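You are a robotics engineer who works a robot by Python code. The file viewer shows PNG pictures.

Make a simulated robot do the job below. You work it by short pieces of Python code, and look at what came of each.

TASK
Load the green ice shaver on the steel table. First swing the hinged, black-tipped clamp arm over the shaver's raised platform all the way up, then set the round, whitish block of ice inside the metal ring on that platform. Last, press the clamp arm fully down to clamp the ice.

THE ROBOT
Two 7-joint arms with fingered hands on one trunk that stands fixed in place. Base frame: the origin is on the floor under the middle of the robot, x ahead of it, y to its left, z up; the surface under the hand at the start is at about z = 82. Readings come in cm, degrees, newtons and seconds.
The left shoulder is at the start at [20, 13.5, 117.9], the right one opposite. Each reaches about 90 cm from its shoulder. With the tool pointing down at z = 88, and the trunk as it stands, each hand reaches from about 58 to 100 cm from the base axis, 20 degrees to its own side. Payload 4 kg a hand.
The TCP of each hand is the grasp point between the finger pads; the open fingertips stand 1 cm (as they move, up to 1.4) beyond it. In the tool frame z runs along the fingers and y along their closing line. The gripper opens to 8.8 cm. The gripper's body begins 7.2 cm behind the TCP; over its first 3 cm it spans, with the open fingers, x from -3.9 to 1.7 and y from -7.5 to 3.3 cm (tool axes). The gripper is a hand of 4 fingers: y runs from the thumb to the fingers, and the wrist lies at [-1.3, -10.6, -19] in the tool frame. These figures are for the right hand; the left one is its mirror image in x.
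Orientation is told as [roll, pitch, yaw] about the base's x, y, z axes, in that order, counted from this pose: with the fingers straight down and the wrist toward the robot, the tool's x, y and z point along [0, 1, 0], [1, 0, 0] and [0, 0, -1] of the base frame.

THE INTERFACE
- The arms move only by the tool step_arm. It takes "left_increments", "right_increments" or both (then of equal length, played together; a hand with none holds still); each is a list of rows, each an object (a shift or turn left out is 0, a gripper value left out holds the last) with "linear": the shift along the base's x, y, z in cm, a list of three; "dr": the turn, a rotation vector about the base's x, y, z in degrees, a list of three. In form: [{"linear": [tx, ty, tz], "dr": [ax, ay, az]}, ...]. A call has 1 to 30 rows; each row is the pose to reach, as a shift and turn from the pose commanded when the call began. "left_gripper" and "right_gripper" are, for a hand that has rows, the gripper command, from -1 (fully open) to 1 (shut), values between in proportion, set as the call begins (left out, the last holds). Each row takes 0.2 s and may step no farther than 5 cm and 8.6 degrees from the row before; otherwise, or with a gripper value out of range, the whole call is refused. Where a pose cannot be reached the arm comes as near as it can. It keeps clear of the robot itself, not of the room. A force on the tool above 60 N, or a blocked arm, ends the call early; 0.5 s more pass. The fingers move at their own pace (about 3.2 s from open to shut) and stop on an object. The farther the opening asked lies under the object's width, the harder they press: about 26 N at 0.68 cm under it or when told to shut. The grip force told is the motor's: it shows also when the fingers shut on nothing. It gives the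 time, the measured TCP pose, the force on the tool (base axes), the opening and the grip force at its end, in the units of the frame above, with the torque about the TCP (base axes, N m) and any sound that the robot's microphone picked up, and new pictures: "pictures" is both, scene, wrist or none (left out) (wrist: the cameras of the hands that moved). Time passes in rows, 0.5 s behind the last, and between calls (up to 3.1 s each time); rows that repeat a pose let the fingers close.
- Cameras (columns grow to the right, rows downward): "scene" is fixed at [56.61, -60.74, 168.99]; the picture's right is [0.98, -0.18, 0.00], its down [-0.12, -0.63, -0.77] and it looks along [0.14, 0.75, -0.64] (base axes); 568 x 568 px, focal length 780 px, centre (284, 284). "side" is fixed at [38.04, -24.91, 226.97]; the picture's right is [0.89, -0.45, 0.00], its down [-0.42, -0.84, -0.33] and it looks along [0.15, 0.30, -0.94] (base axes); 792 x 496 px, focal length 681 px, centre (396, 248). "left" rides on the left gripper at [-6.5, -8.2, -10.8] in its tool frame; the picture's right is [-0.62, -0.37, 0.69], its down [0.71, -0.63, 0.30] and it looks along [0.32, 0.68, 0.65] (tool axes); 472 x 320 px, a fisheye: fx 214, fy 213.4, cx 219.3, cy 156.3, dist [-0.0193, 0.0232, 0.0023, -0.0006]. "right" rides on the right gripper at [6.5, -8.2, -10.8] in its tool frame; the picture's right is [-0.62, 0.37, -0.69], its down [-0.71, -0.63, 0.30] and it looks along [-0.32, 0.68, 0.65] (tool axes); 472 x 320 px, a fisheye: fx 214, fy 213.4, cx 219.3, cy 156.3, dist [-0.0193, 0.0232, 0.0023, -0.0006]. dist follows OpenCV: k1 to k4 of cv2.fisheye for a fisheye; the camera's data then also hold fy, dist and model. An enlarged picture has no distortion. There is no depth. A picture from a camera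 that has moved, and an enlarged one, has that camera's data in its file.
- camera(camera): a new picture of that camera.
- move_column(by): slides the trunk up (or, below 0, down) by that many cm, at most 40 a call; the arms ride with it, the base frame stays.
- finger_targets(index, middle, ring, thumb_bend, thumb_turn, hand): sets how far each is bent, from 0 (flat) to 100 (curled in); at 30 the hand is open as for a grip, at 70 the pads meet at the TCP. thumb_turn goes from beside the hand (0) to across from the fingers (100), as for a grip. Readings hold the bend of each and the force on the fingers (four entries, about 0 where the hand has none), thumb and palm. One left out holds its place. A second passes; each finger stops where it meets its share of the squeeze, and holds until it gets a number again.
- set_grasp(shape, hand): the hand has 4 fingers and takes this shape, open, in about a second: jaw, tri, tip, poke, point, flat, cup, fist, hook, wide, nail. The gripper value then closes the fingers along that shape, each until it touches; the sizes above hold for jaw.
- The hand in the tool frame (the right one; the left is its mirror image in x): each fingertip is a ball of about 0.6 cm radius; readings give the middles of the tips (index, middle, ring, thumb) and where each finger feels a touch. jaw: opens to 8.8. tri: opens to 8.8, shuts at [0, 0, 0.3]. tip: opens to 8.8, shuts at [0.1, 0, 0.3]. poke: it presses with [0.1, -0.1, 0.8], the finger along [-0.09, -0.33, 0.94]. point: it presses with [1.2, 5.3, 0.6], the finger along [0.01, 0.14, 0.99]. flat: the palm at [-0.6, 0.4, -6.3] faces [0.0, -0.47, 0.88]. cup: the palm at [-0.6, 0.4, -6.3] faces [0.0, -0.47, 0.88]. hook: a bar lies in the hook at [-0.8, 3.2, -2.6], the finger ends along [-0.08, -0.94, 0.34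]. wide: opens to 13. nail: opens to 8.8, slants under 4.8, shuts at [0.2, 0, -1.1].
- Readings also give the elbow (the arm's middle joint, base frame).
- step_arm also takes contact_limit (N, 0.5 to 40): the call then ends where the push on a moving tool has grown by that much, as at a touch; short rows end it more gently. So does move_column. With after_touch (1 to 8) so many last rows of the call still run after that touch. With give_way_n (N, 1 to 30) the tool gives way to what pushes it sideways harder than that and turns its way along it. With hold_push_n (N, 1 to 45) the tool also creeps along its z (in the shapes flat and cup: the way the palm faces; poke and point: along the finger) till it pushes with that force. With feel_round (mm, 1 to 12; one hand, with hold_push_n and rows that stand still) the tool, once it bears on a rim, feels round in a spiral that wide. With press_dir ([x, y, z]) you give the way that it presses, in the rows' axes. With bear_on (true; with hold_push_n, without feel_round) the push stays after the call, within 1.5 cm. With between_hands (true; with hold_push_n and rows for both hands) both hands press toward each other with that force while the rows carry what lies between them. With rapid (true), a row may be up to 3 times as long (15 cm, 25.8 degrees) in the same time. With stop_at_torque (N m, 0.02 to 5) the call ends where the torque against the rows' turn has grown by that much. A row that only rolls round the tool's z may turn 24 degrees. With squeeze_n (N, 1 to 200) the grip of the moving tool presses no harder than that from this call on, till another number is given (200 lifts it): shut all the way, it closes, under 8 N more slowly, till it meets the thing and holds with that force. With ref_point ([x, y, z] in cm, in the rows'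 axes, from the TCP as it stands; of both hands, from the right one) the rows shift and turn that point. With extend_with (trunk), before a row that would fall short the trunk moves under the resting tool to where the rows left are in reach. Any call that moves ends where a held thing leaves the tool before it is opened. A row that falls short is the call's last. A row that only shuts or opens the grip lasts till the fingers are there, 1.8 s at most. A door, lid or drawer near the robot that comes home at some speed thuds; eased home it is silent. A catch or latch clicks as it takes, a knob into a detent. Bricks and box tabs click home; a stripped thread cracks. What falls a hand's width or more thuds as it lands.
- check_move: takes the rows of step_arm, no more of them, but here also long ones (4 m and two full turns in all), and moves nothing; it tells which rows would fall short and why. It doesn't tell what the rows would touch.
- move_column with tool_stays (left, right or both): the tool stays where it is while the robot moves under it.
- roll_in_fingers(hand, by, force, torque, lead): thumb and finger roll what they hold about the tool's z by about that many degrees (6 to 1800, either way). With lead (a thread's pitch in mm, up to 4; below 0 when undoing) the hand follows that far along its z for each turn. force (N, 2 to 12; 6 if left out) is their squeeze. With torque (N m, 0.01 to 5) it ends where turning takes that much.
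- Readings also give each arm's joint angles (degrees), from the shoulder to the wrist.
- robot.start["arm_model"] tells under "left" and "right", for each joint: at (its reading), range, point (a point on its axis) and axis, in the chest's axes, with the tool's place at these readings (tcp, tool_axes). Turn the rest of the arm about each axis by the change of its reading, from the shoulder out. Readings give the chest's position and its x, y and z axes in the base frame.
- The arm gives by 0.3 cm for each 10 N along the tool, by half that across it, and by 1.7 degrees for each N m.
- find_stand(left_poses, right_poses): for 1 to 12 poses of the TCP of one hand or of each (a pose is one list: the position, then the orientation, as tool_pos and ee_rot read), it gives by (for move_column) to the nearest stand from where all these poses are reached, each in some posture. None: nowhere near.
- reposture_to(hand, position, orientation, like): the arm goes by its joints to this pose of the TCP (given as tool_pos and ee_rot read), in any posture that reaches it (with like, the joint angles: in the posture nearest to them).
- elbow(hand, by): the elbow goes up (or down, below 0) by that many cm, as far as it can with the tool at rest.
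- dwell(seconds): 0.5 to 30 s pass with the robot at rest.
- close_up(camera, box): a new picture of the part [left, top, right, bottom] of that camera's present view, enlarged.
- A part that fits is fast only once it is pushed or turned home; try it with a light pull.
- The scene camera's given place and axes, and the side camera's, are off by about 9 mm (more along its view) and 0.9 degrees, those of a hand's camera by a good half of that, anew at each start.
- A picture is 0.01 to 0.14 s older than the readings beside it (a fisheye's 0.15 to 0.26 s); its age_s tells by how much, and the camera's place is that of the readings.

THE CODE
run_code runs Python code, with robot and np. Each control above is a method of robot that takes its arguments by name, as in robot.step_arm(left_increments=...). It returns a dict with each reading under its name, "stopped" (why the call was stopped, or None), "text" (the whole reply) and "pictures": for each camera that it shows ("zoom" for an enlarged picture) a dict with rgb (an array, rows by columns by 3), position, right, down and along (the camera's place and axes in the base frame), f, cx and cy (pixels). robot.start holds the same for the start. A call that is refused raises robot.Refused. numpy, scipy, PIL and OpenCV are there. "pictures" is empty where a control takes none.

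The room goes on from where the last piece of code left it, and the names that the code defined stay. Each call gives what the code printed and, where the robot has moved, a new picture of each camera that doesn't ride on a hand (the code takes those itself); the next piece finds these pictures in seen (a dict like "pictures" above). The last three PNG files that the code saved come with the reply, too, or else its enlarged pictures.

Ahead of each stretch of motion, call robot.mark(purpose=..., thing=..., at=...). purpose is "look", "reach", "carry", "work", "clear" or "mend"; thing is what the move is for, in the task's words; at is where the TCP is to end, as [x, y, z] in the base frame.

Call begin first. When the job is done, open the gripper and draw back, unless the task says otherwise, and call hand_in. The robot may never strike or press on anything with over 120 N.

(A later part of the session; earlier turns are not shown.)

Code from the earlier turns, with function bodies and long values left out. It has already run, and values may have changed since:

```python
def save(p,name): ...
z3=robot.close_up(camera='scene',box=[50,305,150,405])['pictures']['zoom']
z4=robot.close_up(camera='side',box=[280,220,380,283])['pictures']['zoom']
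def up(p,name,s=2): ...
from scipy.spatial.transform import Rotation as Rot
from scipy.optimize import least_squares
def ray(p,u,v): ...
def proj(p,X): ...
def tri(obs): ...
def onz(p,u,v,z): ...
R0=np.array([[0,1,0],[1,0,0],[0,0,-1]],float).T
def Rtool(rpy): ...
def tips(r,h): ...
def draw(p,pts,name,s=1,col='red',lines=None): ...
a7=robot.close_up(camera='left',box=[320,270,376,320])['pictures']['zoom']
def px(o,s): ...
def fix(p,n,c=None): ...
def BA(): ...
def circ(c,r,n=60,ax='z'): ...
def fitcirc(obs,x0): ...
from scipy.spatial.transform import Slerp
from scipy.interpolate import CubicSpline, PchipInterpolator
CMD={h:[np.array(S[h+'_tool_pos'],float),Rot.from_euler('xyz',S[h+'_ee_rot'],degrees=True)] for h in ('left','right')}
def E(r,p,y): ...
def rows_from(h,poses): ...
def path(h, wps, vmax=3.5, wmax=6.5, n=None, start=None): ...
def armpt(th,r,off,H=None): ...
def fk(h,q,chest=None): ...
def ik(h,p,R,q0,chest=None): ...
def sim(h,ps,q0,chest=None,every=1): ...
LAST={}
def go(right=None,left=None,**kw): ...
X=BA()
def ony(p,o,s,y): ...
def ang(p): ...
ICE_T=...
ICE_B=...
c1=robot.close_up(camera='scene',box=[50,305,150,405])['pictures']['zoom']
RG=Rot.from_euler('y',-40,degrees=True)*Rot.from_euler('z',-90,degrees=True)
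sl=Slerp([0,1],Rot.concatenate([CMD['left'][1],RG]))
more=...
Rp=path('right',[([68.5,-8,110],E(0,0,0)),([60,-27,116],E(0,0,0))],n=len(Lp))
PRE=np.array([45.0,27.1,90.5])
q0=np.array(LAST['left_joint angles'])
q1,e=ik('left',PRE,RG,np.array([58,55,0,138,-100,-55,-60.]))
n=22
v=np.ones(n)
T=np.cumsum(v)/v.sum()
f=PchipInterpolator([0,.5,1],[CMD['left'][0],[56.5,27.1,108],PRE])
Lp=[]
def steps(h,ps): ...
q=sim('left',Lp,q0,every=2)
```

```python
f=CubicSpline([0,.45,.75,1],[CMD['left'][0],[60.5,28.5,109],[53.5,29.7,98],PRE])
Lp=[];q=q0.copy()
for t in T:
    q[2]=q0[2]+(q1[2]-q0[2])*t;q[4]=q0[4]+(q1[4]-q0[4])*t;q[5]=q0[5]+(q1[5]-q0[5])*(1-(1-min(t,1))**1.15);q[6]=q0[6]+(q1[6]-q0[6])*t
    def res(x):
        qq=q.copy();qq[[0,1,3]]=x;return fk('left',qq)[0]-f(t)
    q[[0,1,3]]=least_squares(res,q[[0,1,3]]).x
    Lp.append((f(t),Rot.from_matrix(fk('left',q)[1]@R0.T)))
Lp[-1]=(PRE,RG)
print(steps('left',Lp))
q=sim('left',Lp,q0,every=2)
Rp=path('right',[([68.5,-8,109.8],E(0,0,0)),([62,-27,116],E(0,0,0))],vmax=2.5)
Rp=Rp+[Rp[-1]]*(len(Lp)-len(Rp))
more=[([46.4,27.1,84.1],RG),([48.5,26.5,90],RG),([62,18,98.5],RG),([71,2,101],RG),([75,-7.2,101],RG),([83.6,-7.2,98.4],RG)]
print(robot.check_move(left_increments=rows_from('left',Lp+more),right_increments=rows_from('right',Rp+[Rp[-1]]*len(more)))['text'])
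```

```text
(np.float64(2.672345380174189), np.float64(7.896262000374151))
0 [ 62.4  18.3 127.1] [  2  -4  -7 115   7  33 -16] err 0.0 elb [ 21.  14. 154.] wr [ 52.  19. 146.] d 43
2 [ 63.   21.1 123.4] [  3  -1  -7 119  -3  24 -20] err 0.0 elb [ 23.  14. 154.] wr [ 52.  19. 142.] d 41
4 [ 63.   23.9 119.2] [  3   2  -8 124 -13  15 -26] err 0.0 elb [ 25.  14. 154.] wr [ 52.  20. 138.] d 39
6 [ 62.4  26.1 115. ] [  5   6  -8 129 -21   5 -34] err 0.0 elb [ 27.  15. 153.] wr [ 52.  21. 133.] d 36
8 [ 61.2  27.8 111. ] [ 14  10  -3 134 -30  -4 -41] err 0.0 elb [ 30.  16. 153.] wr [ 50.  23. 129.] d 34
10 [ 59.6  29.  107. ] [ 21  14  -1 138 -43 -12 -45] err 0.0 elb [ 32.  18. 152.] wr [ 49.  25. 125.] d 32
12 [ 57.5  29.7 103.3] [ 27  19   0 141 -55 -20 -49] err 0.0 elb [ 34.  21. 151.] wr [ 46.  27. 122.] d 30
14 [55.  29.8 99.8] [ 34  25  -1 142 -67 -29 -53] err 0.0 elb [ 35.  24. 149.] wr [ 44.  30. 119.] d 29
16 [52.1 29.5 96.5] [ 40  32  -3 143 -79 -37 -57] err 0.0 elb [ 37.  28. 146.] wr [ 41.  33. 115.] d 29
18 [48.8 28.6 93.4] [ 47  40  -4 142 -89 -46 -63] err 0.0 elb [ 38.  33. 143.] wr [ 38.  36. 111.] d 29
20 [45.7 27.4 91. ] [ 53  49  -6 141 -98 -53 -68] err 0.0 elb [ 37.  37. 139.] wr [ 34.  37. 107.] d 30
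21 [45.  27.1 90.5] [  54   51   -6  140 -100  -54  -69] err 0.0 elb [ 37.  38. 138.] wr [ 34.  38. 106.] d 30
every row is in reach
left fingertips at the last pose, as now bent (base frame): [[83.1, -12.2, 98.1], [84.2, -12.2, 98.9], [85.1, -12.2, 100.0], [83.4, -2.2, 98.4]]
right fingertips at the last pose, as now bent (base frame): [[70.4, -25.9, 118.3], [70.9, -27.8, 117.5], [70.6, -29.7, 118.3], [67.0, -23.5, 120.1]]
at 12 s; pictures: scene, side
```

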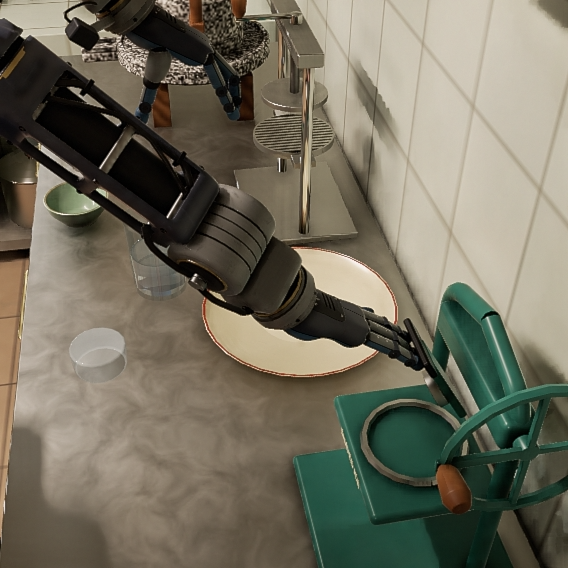

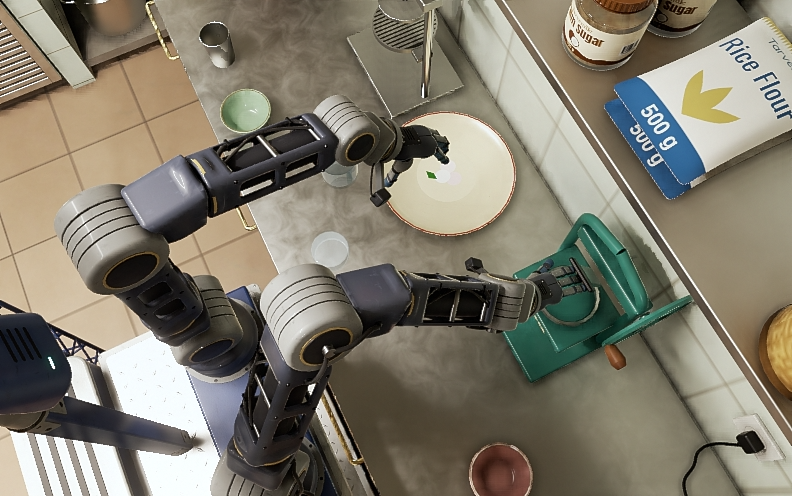

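```python
robot.mark(purpose='reach',thing='block of ice',at=[46.4,27.1,84.1])
robot.set_grasp(shape='wide',hand='left')
r=go(left=Lp,right=Rp,left_gripper=-0.75,pictures='wrist')
pl=r['pictures']['left']
icel=[circ([46.61,27.09,85.7],4.23),circ([46.61,27.09,82.06],4.01)]
draw(fix(pl,'left'),tips(LAST,'left'),'pl.png',2.5,lines=icel)
b2=robot.close_up(camera='scene',box=[360,270,530,440])['pictures']['zoom']; draw(fix(b2,'scene'),None,'b2.png',1.5)
print(tips(LAST,'left'))
```

```text
t: 18.5
left_tool_pos: [44.82, 27.13, 90.56]
left_ee_rot: [39.9, -0.1, -89.8]
left_ft_force: [0.3, -0.7, -0.3]
left_moment: [0.01, 0.04, 0.0]
left_width: 11.52
left_grasp_force: 0.1
left_shape: wide
left_bend: [21.0, 21.0, 19.0, 0.0, 100.0]
left_finger forces: [0.1, 0.0, 0.1, 0.1, 0.0, 0.1]
left_fingertips: [[-0.53, 6.16, -0.58], [0.95, 6.34, -0.51], [2.27, 6.39, -0.83], [-0.01, -6.25, -0.69]]
left_joint angles: [60.2, 50.5, -0.7, 140.6, -101.4, -49.9, -68.0]
left_elbow: [34.93, 39.62, 138.02]
right_tool_pos: [62.35, -26.96, 116.27]
right_ee_rot: [-0.2, -0.2, 0.0]
right_ft_force: [0.4, 0.4, 0.2]
right_moment: [0.02, -0.03, 0.01]
right_width: 8.06
right_grasp_force: 0.1
right_shape: flat
right_bend: [0.0, 0.0, 0.0, 32.0, 0.0]
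right_finger forces: [0.0, 0.1, 0.1, 0.0, 0.0, 0.0]
right_fingertips: [[0.97, 8.14, -2.14], [-0.97, 8.89, -1.59], [-2.81, 8.24, -1.95], [3.41, 4.71, -3.9]]
right_joint angles: [-3.0, 7.9, -30.1, 123.7, 54.2, 23.8, -71.4]
right_elbow: [28.15, -15.06, 153.19]
left joints allow a turn about the tool's z of: [60.0, -70.0]
right joints allow a turn about the tool's z of: [10.0, -190.0]
trunk travel left (down, up): [-63.4, 13.6]
chest position: [20.15, 0.01, 117.88]
chest axes: [[1.0, 0.0001, -0.0012], [-0.0001, 1.0, -0.0002], [0.0012, 0.0002, 1.0]]
[[44.06 20.97 90.68]
 [45.24 20.79 91.57]
 [46.05 20.75 92.66]
 [44.35 33.38 91.07]]
at 19 s; pictures: scene, side, pl.png, b2.png
```

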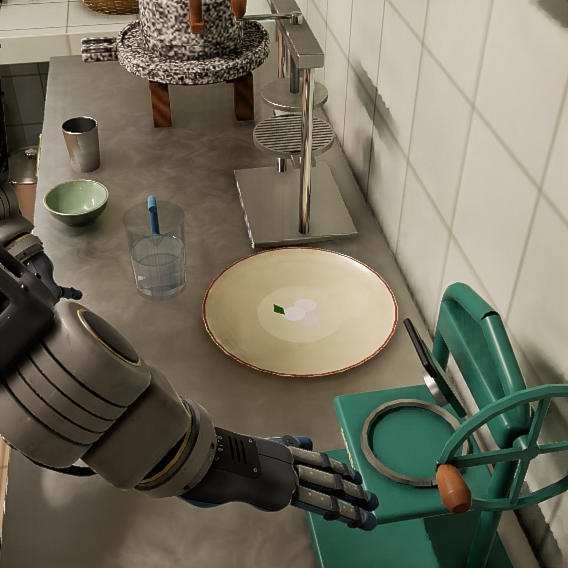

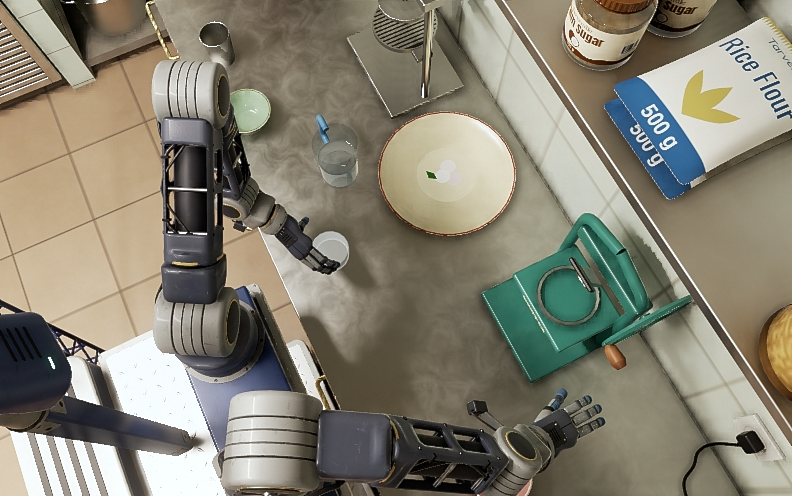

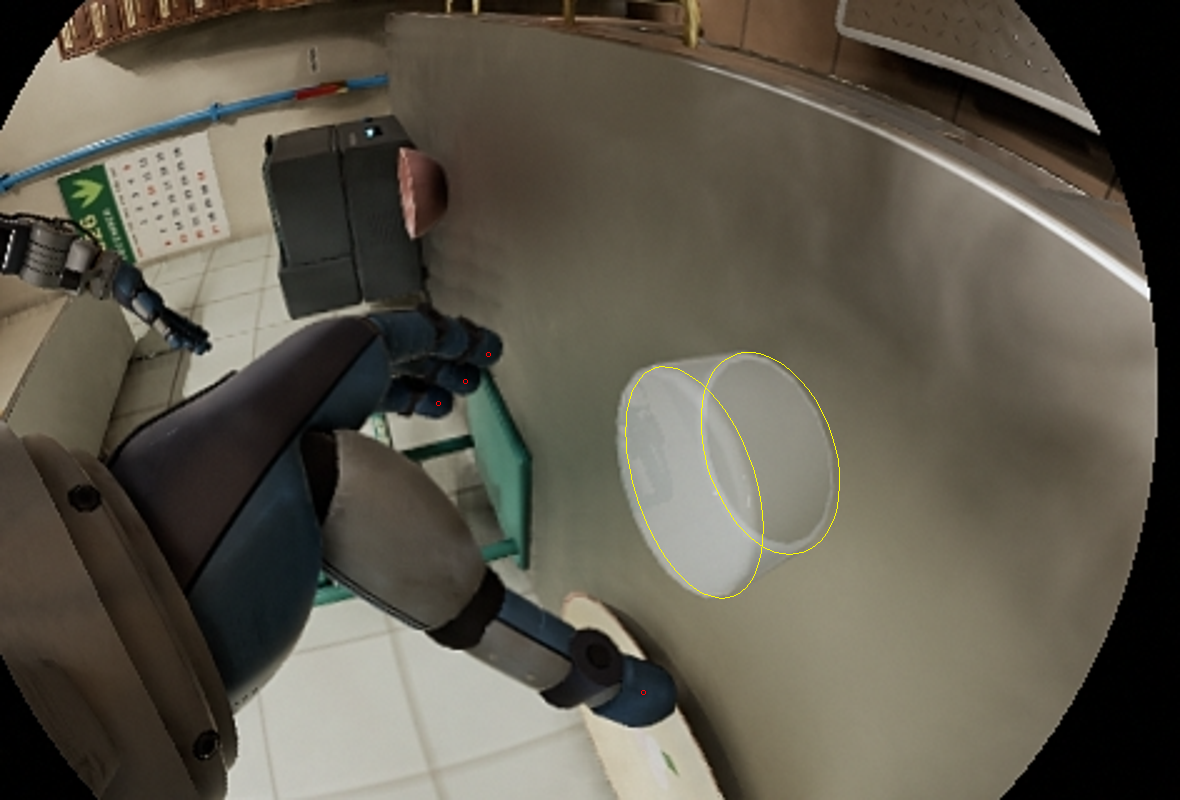

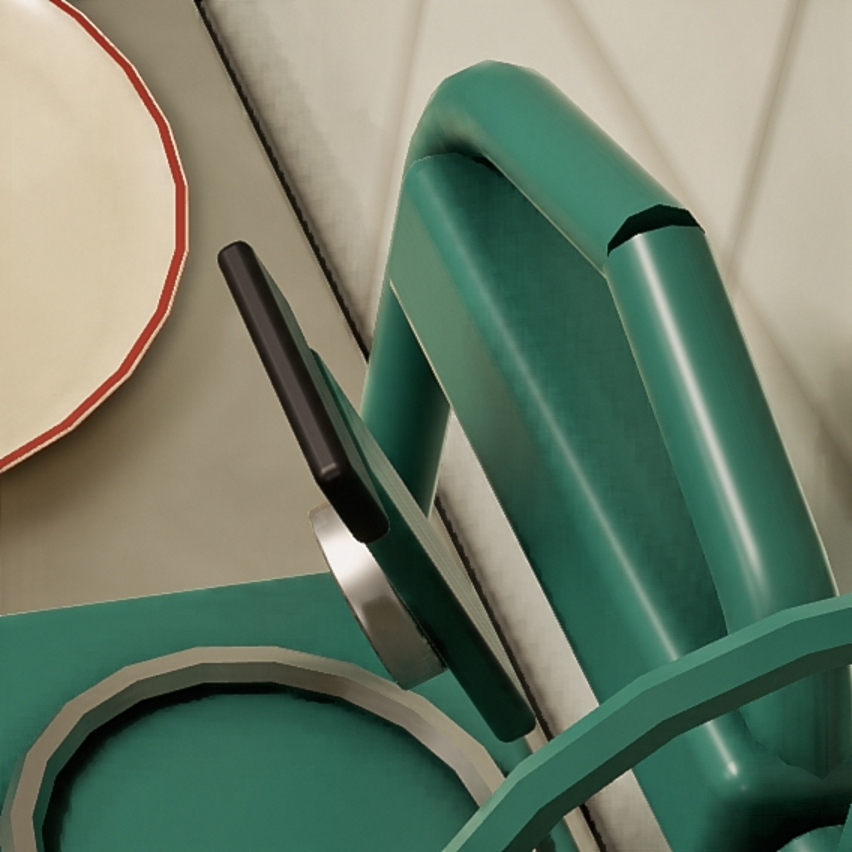

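```python
G=np.array([46.42,27.07,84.05])
r=go(left=path('left',[(G,RG)],vmax=1.6))
if not r['stopped'] and max(r['left_finger forces'])<1:
    r=go(left=[(G,RG)]*3,left_gripper=1,squeeze_n=14,pictures='wrist')
    pl=r['pictures']['left']
    draw(fix(pl,'left'),tips(LAST,'left'),'pl.png',2.5,lines=icel)
b4=robot.close_up(camera='side',box=[265,205,397,288])['pictures']['zoom']; draw(fix(b4,'side'),tips(LAST,'left'),'b4.png',1.5,lines=icel)
print(tips(LAST,'left'))
```

```text
t: 20.4
left_tool_pos: [46.22, 26.93, 84.12]
left_ee_rot: [39.9, -0.1, -89.8]
left_ft_force: [-0.8, 0.0, 0.0]
left_moment: [0.01, -0.03, -0.01]
left_width: 11.52
left_grasp_force: 0.0
left_shape: wide
left_bend: [21.0, 21.0, 19.0, 0.0, 100.0]
left_finger forces: [0.0, 0.1, 0.0, 0.0, 0.1, 0.0]
left_fingertips: [[-0.53, 6.16, -0.58], [0.95, 6.34, -0.51], [2.27, 6.39, -0.83], [-0.01, -6.25, -0.69]]
left_joint angles: [59.6, 62.6, 1.4, 133.7, -95.1, -47.8, -74.6]
left_elbow: [37.11, 42.54, 131.23]
right_tool_pos: [62.35, -26.97, 116.28]
right_ee_rot: [-0.2, -0.2, -0.1]
right_ft_force: [-0.6, -0.1, -0.3]
right_moment: [0.01, -0.01, 0.01]
right_width: 8.06
right_grasp_force: 0.1
right_shape: flat
right_bend: [0.0, 0.0, 0.0, 32.0, 0.0]
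right_finger forces: [0.0, 0.1, 0.0, 0.0, 0.1, 0.0]
right_fingertips: [[0.97, 8.14, -2.14], [-0.97, 8.89, -1.59], [-2.81, 8.24, -1.95], [3.41, 4.71, -3.9]]
right_joint angles: [-2.9, 7.9, -30.1, 123.7, 54.2, 23.8, -71.4]
right_elbow: [28.15, -15.06, 153.19]
left joints allow a turn about the tool's z of: [100.0, -100.0]
trunk travel left (down, up): [-63.4, 13.6]
chest position: [20.15, 0.01, 117.88]
chest axes: [[1.0, 0.0, -0.0013], [0.0, 1.0, -0.0003], [0.0013, 0.0003, 1.0]]
t: 22.6
left_tool_pos: [46.19, 26.95, 84.13]
left_ee_rot: [39.8, -0.3, -89.8]
left_ft_force: [-0.2, -0.3, -0.4]
left_mean force: [-0.35, 0.32, 0.06]
left_moment: [-0.1, -0.04, -0.02]
left_width: 7.83
left_grasp_force: 14.1
left_shape: wide
left_bend: [35.0, 34.0, 35.0, 35.0, 97.0]
left_finger forces: [4.5, 7.0, 1.5, 0.0, 12.9, 0.0]
left_fingertips: [[-0.48, 4.49, 0.28], [1.03, 4.65, 0.28], [2.37, 4.55, -0.03], [-0.18, -4.3, 0.3]]
left_touch: [[-0.34, 4.13, 0.4], [1.04, 4.33, 0.3], [2.3, 4.27, -0.09], [-0.1, -3.77, -1.41]]
left_joint angles: [59.6, 62.6, 1.3, 133.7, -95.2, -47.9, -74.4]
left_elbow: [37.11, 42.54, 131.23]
right_tool_pos: [62.35, -26.97, 116.27]
right_ee_rot: [-0.2, -0.2, -0.1]
right_ft_force: [-0.2, -0.1, -0.4]
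right_mean force: [0.04, 0.01, -0.08]
right_moment: [0.04, 0.02, 0.0]
right_width: 8.06
right_grasp_force: 0.1
right_shape: flat
right_bend: [0.0, 0.0, 0.0, 32.0, 0.0]
right_finger forces: [0.0, 0.0, 0.1, 0.0, 0.1, 0.0]
right_fingertips: [[0.97, 8.14, -2.14], [-0.97, 8.89, -1.59], [-2.81, 8.24, -1.95], [3.41, 4.71, -3.9]]
right_joint angles: [-2.9, 7.9, -30.1, 123.7, 54.2, 23.8, -71.4]
right_elbow: [28.15, -15.06, 153.19]
left joints allow a turn about the tool's z of: [100.0, -100.0]
trunk travel left (down, up): [-63.4, 13.6]
chest position: [20.15, 0.01, 117.87]
chest axes: [[1.0, 0.0, -0.0013], [0.0, 1.0, -0.0003], [0.0013, 0.0003, 1.0]]
[[46.02 22.46 83.63]
 [47.18 22.31 84.6 ]
 [48.01 22.41 85.69]
 [46.23 31.25 83.76]]
at 23 s; pictures: scene, side, pl.png, b4.png
```

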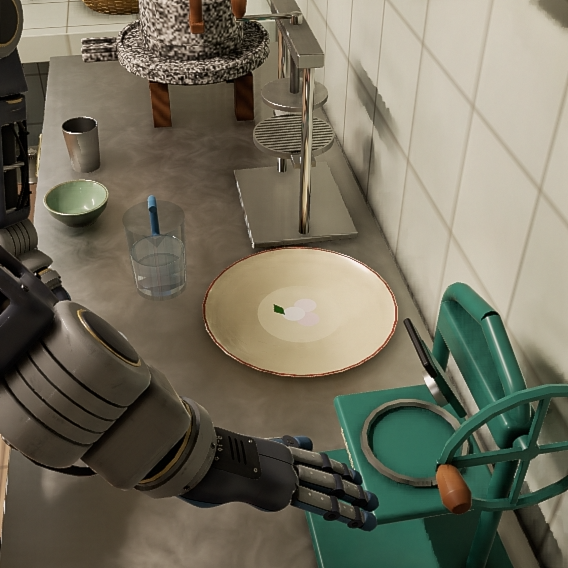

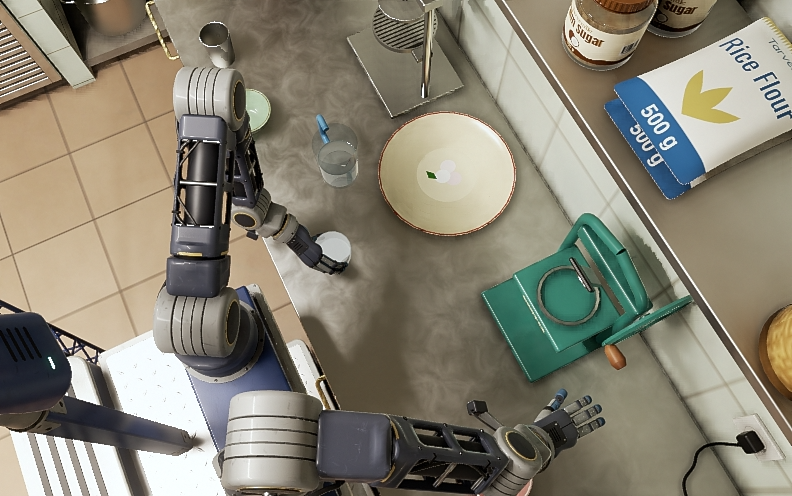

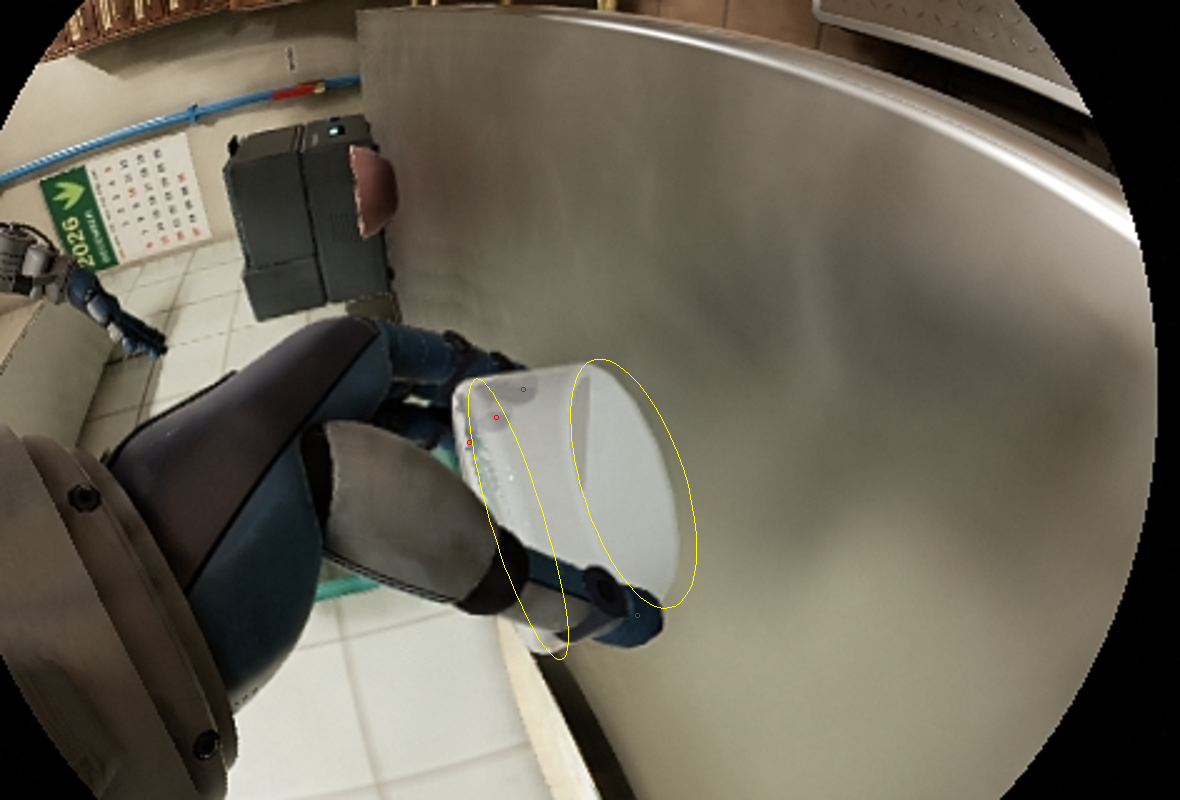

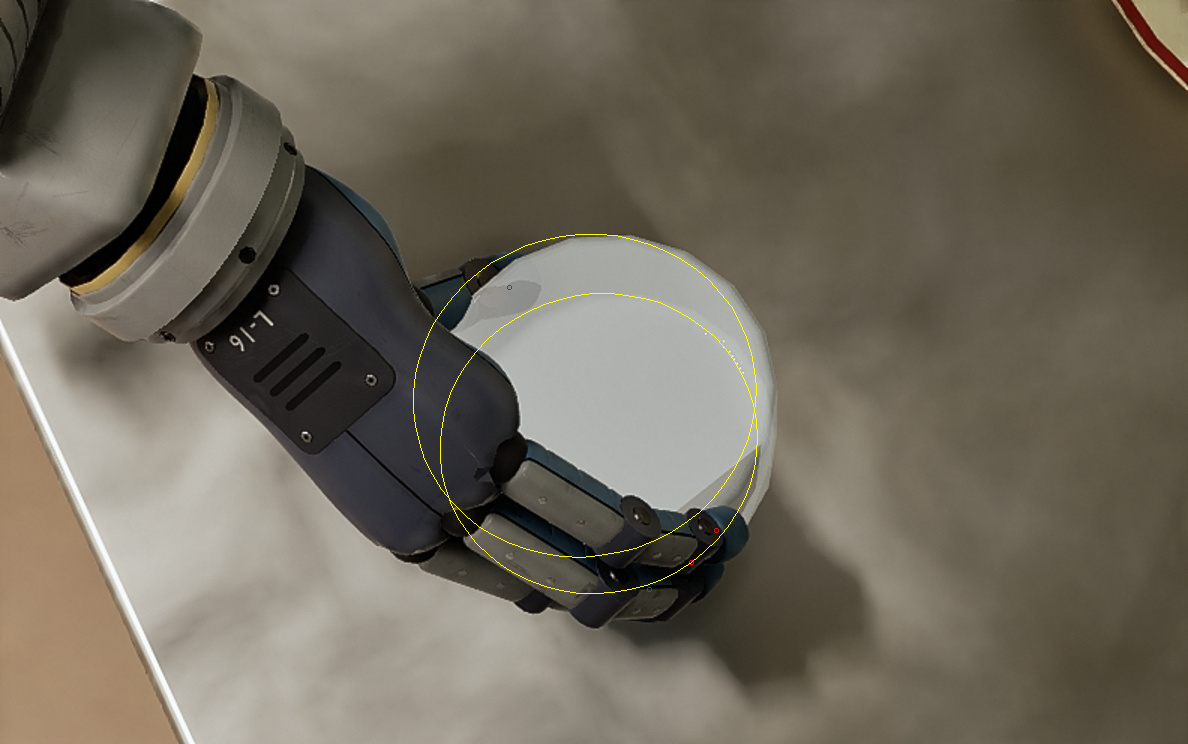

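```python
d0=robot.close_up(camera='left',box=[160,125,300,275])['pictures']['zoom']; draw(fix(d0,'left'),tips(LAST,'left'),'d0.png',2)
GR=dict(LAST)
robot.mark(purpose='carry',thing='block of ice',at=[83.0,-7.2,98.4])
r=go(left=path('left',[(G+[0.6,0,2.6],RG)],n=4))
d1=robot.close_up(camera='left',box=[160,125,300,275])['pictures']['zoom']; draw(fix(d1,'left'),tips(LAST,'left'),'d1.png',2)
b5=robot.close_up(camera='side',box=[265,205,397,288])['pictures']['zoom']; draw(fix(b5,'side'),tips(LAST,'left'),'b5.png',1.5)
```

```text
t: 23.8
left_tool_pos: [46.87, 27.08, 86.77]
left_ee_rot: [39.8, -0.2, -89.8]
left_ft_force: [-0.2, 0.5, -2.2]
left_moment: [0.0, 0.03, 0.0]
left_width: 7.84
left_grasp_force: 13.3
left_shape: wide
left_bend: [36.0, 35.0, 34.0, 33.0, 98.0]
left_finger forces: [5.8, 8.2, 3.7, 0.0, 16.2, 0.1]
left_fingertips: [[-0.6, 4.18, 0.36], [1.04, 4.51, 0.29], [2.35, 4.59, -0.06], [-0.03, -4.48, 0.29]]
left_touch: [[-0.43, 3.92, 0.33], [1.03, 4.02, 0.32], [2.3, 4.21, -0.15], [0.05, -3.69, -1.61]]
left_joint angles: [58.8, 57.6, 1.5, 135.7, -96.8, -48.3, -70.6]
left_elbow: [36.79, 41.29, 134.36]
right_tool_pos: [62.35, -26.97, 116.28]
right_ee_rot: [-0.2, -0.2, -0.1]
right_ft_force: [-0.5, 1.3, 0.5]
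right_moment: [-0.03, 0.03, -0.02]
right_width: 8.06
right_grasp_force: 0.1
right_shape: flat
right_bend: [0.0, 0.0, 0.0, 32.0, 0.0]
right_finger forces: [0.0, 0.1, 0.1, 0.0, 0.0, 0.0]
right_fingertips: [[0.97, 8.14, -2.14], [-0.97, 8.89, -1.59], [-2.81, 8.24, -1.95], [3.41, 4.71, -3.9]]
right_joint angles: [-2.9, 7.9, -30.1, 123.7, 54.2, 23.8, -71.4]
right_elbow: [28.15, -15.06, 153.19]
left joints allow a turn about the tool's z of: [90.0, -90.0]
trunk travel left (down, up): [-63.4, 13.6]
chest position: [20.15, 0.01, 117.88]
chest axes: [[1.0, 0.0, -0.0013], [0.0, 1.0, -0.0003], [0.0013, 0.0003, 1.0]]
at 24 s; pictures: scene, side, d0.png, d1.png, b5.png
```

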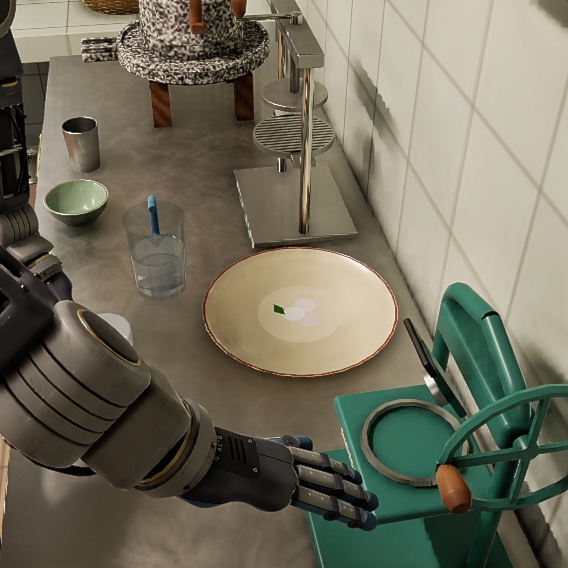

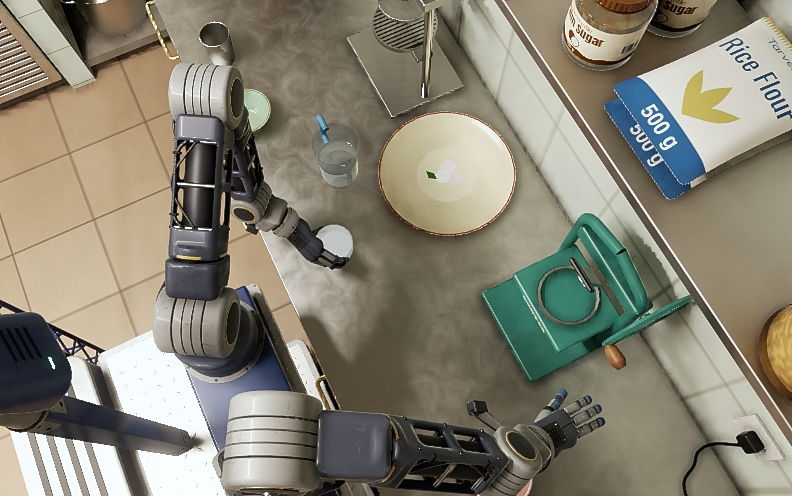

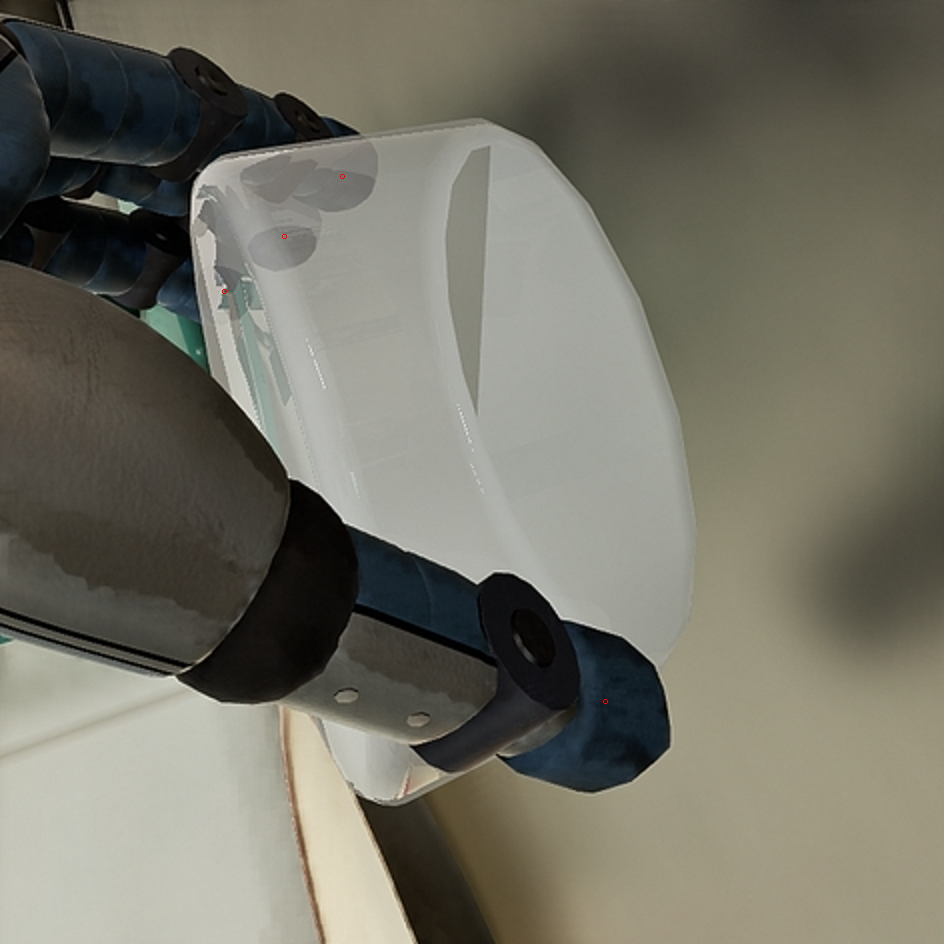

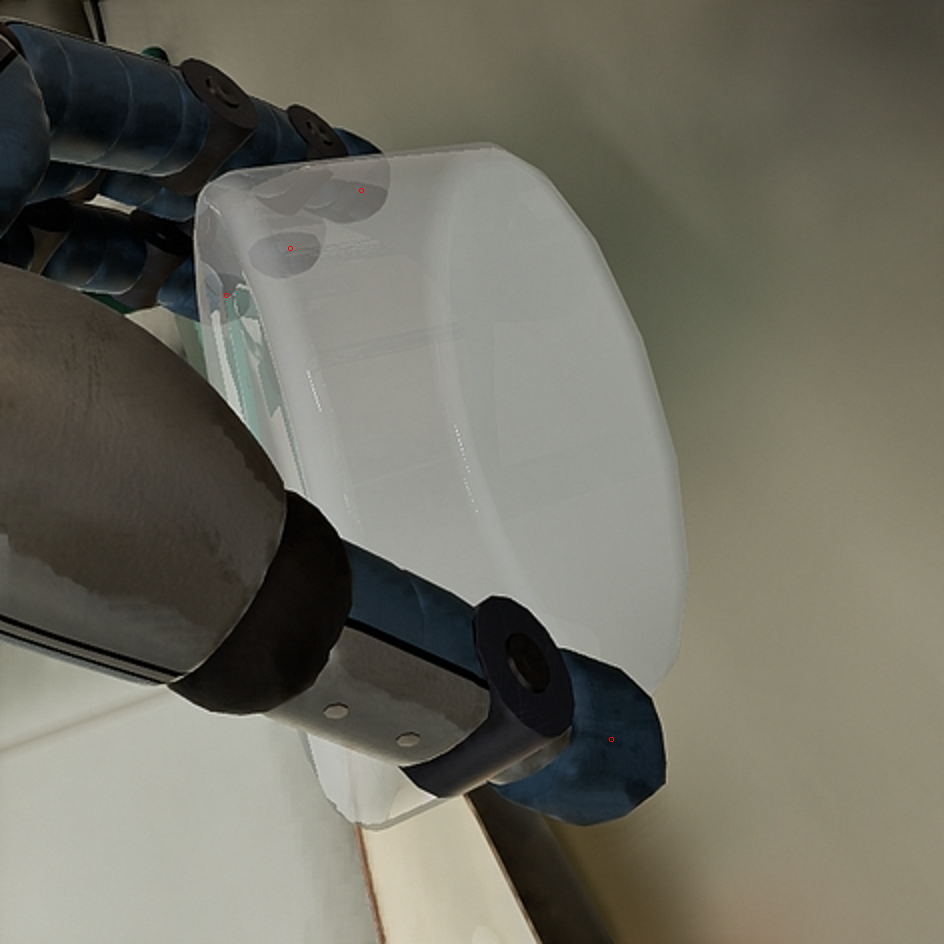

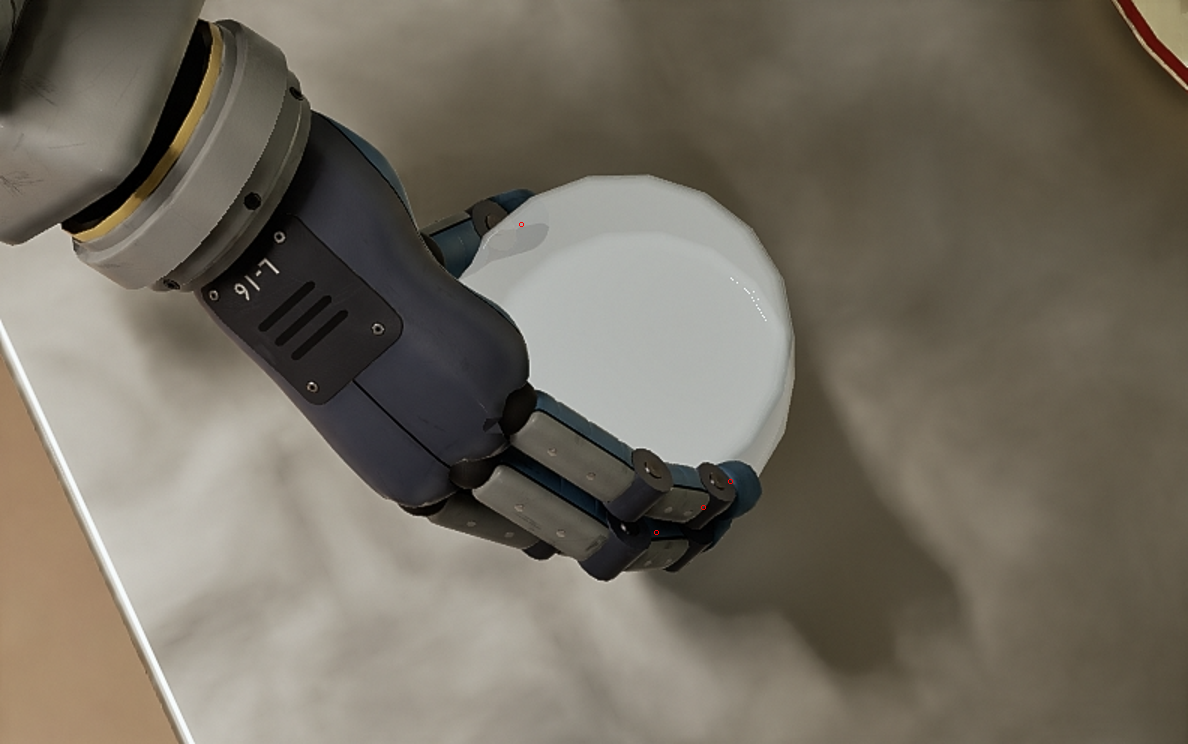

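```python
from scipy.spatial import ConvexHull
def icepts(c,rx,ry,sh):
    rb,rt,H,b=sh
    P_=np.concatenate([circ([0,0,z],r,48) for r,z in ((rb-b,0),(rb,b),(rt,H-b),(rt-b,H))])-[0,0,H/2]
    return Rot.from_euler('xy',[rx,ry],degrees=True).apply(P_)+c
def silres(P_,obs):
    out=[]
    for p,n,l,s in obs:
        q=fix(p,n);c=P_.mean(0)-q['position'];D=np.linalg.norm(c);w=c/D;u=np.cross(w,[0.3,0.5,0.8]);u/=np.linalg.norm(u);v=np.cross(w,u)
        def pp(d): return np.stack([d@u,d@v],-1)/(d@w)[...,None]*D
        eq=ConvexHull(pp(P_-q['position'])).equations
        for o in l:
            a=pp(ray(q,*px(o,s))[1][None])[0];out.append((eq[:,:2]@a+eq[:,2]).max())
    return np.array(out)
ob0=ICE_T+ICE_B+[(c1,'scene',[(160,378),(168,440),(215,578),(250,622),(310,654),(388,667),(468,660),(540,635),(598,597),(638,545),(657,480),(649,340),(445,191)],1.5)]
s=least_squares(lambda x:np.r_[silres(icepts(x[:3],0,0,x[3:]),ob0),(x[6]-.3)*.3],[46.6,27.1,84,4,4.25,4.1,.3]);print(s.x,s.fun.std());SH=s.x[3:]
def fitice(obs,r):
    s=least_squares(lambda x:silres(icepts(x[:3],x[3],x[4],SH),obs),np.r_[np.array(r['left_tool_pos'])+[.8,0,0],0,0])
    print('centre',s.x[:3],'rel',s.x[:3]-r['left_tool_pos'],'tilt',s.x[3:],'sd %.3f'%s.fun.std());return s.x
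fitice([(d0,'left',[(191,190),(219,154),(350,135),(481,118),(533,144),(583,196),(634,286),(678,412),(695,520),(692,610),(670,660),(400,805),(360,792),(205,350)],2),
        (b4,'side',[(575,237),(630,235),(686,250),(733,284),(765,332),(777,388),(770,487)],1.5)],GR)
fitice([(d1,'left',[(196,205),(225,170),(360,155),(493,143),(540,168),(592,235),(640,335),(676,455),(688,560),(680,655),(655,695),(375,830),(335,812),(205,340)],2),
        (b5,'side',[(535,193),(590,176),(650,175),(706,192),(752,228),(784,278),(795,340),(786,430),(490,228)],1.5)],LAST)
```

```text
[46.62 27.1  83.84  4.    4.23  4.34  0.31] 0.02893741452070138
centre [47.   26.71 84.15] rel [ 0.81 -0.24  0.02] tilt [0.71 0.69] sd 0.035
centre [47.78 26.95 86.96] rel [ 0.91 -0.13  0.19] tilt [ 3.65 -0.28] sd 0.042
at 24 s; pictures: none, as the robot has not moved
```

```python
Cp=path('left',[([57,15,90.5],RG),([66.5,0,96.5],RG),([71.5,-7.0,100.6],RG)],vmax=2.6)
sim('left',Cp,LAST['left_joint angles'],every=3)
c=robot.check_move(left_increments=rows_from('left',Cp));print(c['text'])
if 'every row is in reach' in c['text']:
    r=go(left=Cp,pictures='wrist')
    pl=r['pictures']['left'];draw(fix(pl,'left'),np.array(list(X.values())),'pl.png',2.5)
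    d2=robot.close_up(camera='left',box=[160,125,300,275])['pictures']['zoom']; draw(fix(d2,'left'),tips(LAST,'left'),'d2.png',2)
    b6=robot.close_up(camera='side',box=[450,230,640,350])['pictures']['zoom']; draw(fix(b6,'side'),tips(LAST,'left'),'b6.png',1.5)
```

```text
0 [47.6 26.5 86.8] [ 58  58   3 136 -95 -48 -71] err 0.0 elb [ 37.  41. 134.] wr [ 36.  37. 102.] d 33
3 [51.9 21.5 88.3] [ 51  55   9 138 -82 -45 -73] err 0.0 elb [ 40.  38. 135.] wr [ 41.  32. 104.] d 31
6 [56.3 16.  90.2] [ 43  53  15 139 -69 -43 -73] err 0.0 elb [ 43.  34. 137.] wr [ 45.  27. 106.] d 31
9 [60.2 10.2 92.2] [ 34  50  21 138 -57 -41 -71] err 0.0 elb [ 45.  29. 139.] wr [ 49.  21. 108.] d 32
12 [63.8  4.2 94.6] [ 25  47  25 134 -47 -37 -68] err 0.0 elb [ 47.  24. 140.] wr [ 53.  15. 110.] d 34
15 [67.5 -1.5 97.3] [ 18  45  29 127 -40 -30 -64] err 0.0 elb [ 47.  20. 141.] wr [ 56.   9. 113.] d 37
18 [ 71.   -6.4 100.2] [ 13  44  32 119 -37 -22 -60] err 0.0 elb [ 47.  17. 142.] wr [ 60.   4. 116.] d 41
19 [ 71.5  -7.  100.6] [ 12  44  32 118 -37 -21 -60] err 0.0 elb [ 47.  17. 142.] wr [ 60.   4. 116.] d 42
every row is in reach
left fingertips at the last pose, as now bent (base frame): [[71.1, -11.3, 100.0], [72.2, -11.5, 101.1], [73.0, -11.6, 102.2], [71.4, -2.6, 100.5]]
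t: 28.1
left_tool_pos: [71.38, -7.02, 100.71]
left_ee_rot: [39.8, -0.2, -89.8]
left_ft_force: [-0.4, 0.4, -1.6]
left_moment: [-0.01, 0.01, -0.04]
left_width: 7.78
left_grasp_force: 13.6
left_shape: wide
left_bend: [36.0, 36.0, 35.0, 35.0, 98.0]
left_finger forces: [3.7, 7.3, 3.3, 0.1, 13.5, 0.0]
left_fingertips: [[-0.52, 4.17, 0.36], [0.89, 4.39, 0.39], [2.3, 4.48, 0.04], [-0.03, -4.48, 0.29]]
left_touch: [[-0.34, 3.84, -0.02], [0.95, 4.01, 0.32], [2.24, 4.11, -0.05], [0.06, -3.79, -1.63]]
left_joint angles: [11.7, 42.8, 32.2, 118.8, -36.2, -21.5, -59.6]
left_elbow: [46.86, 16.81, 142.63]
right_tool_pos: [62.37, -26.9, 116.19]
right_ee_rot: [-0.2, -0.2, -0.1]
right_ft_force: [0.0, 0.5, -0.5]
right_moment: [0.0, 0.03, 0.01]
right_width: 8.06
right_grasp_force: 0.0
right_shape: flat
right_bend: [0.0, 0.0, 0.0, 32.0, 0.0]
right_finger forces: [0.1, 0.0, 0.0, 0.0, 0.0, 0.0]
right_fingertips: [[0.97, 8.14, -2.14], [-0.97, 8.89, -1.59], [-2.81, 8.24, -1.95], [3.41, 4.71, -3.9]]
right_joint angles: [-2.9, 7.9, -30.1, 123.8, 54.2, 23.8, -71.4]
right_elbow: [28.15, -15.06, 153.19]
left joints allow a turn about the tool's z of: [280.0, -360.0]
trunk travel left (down, up): [-63.4, 13.6]
chest position: [20.22, -0.08, 117.91]
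chest axes: [[1.0, 0.0, -0.0015], [0.0, 1.0, 0.0001], [0.0015, -0.0001, 1.0]]
at 28 s; pictures: scene, side, pl.png, d2.png, b6.png
```

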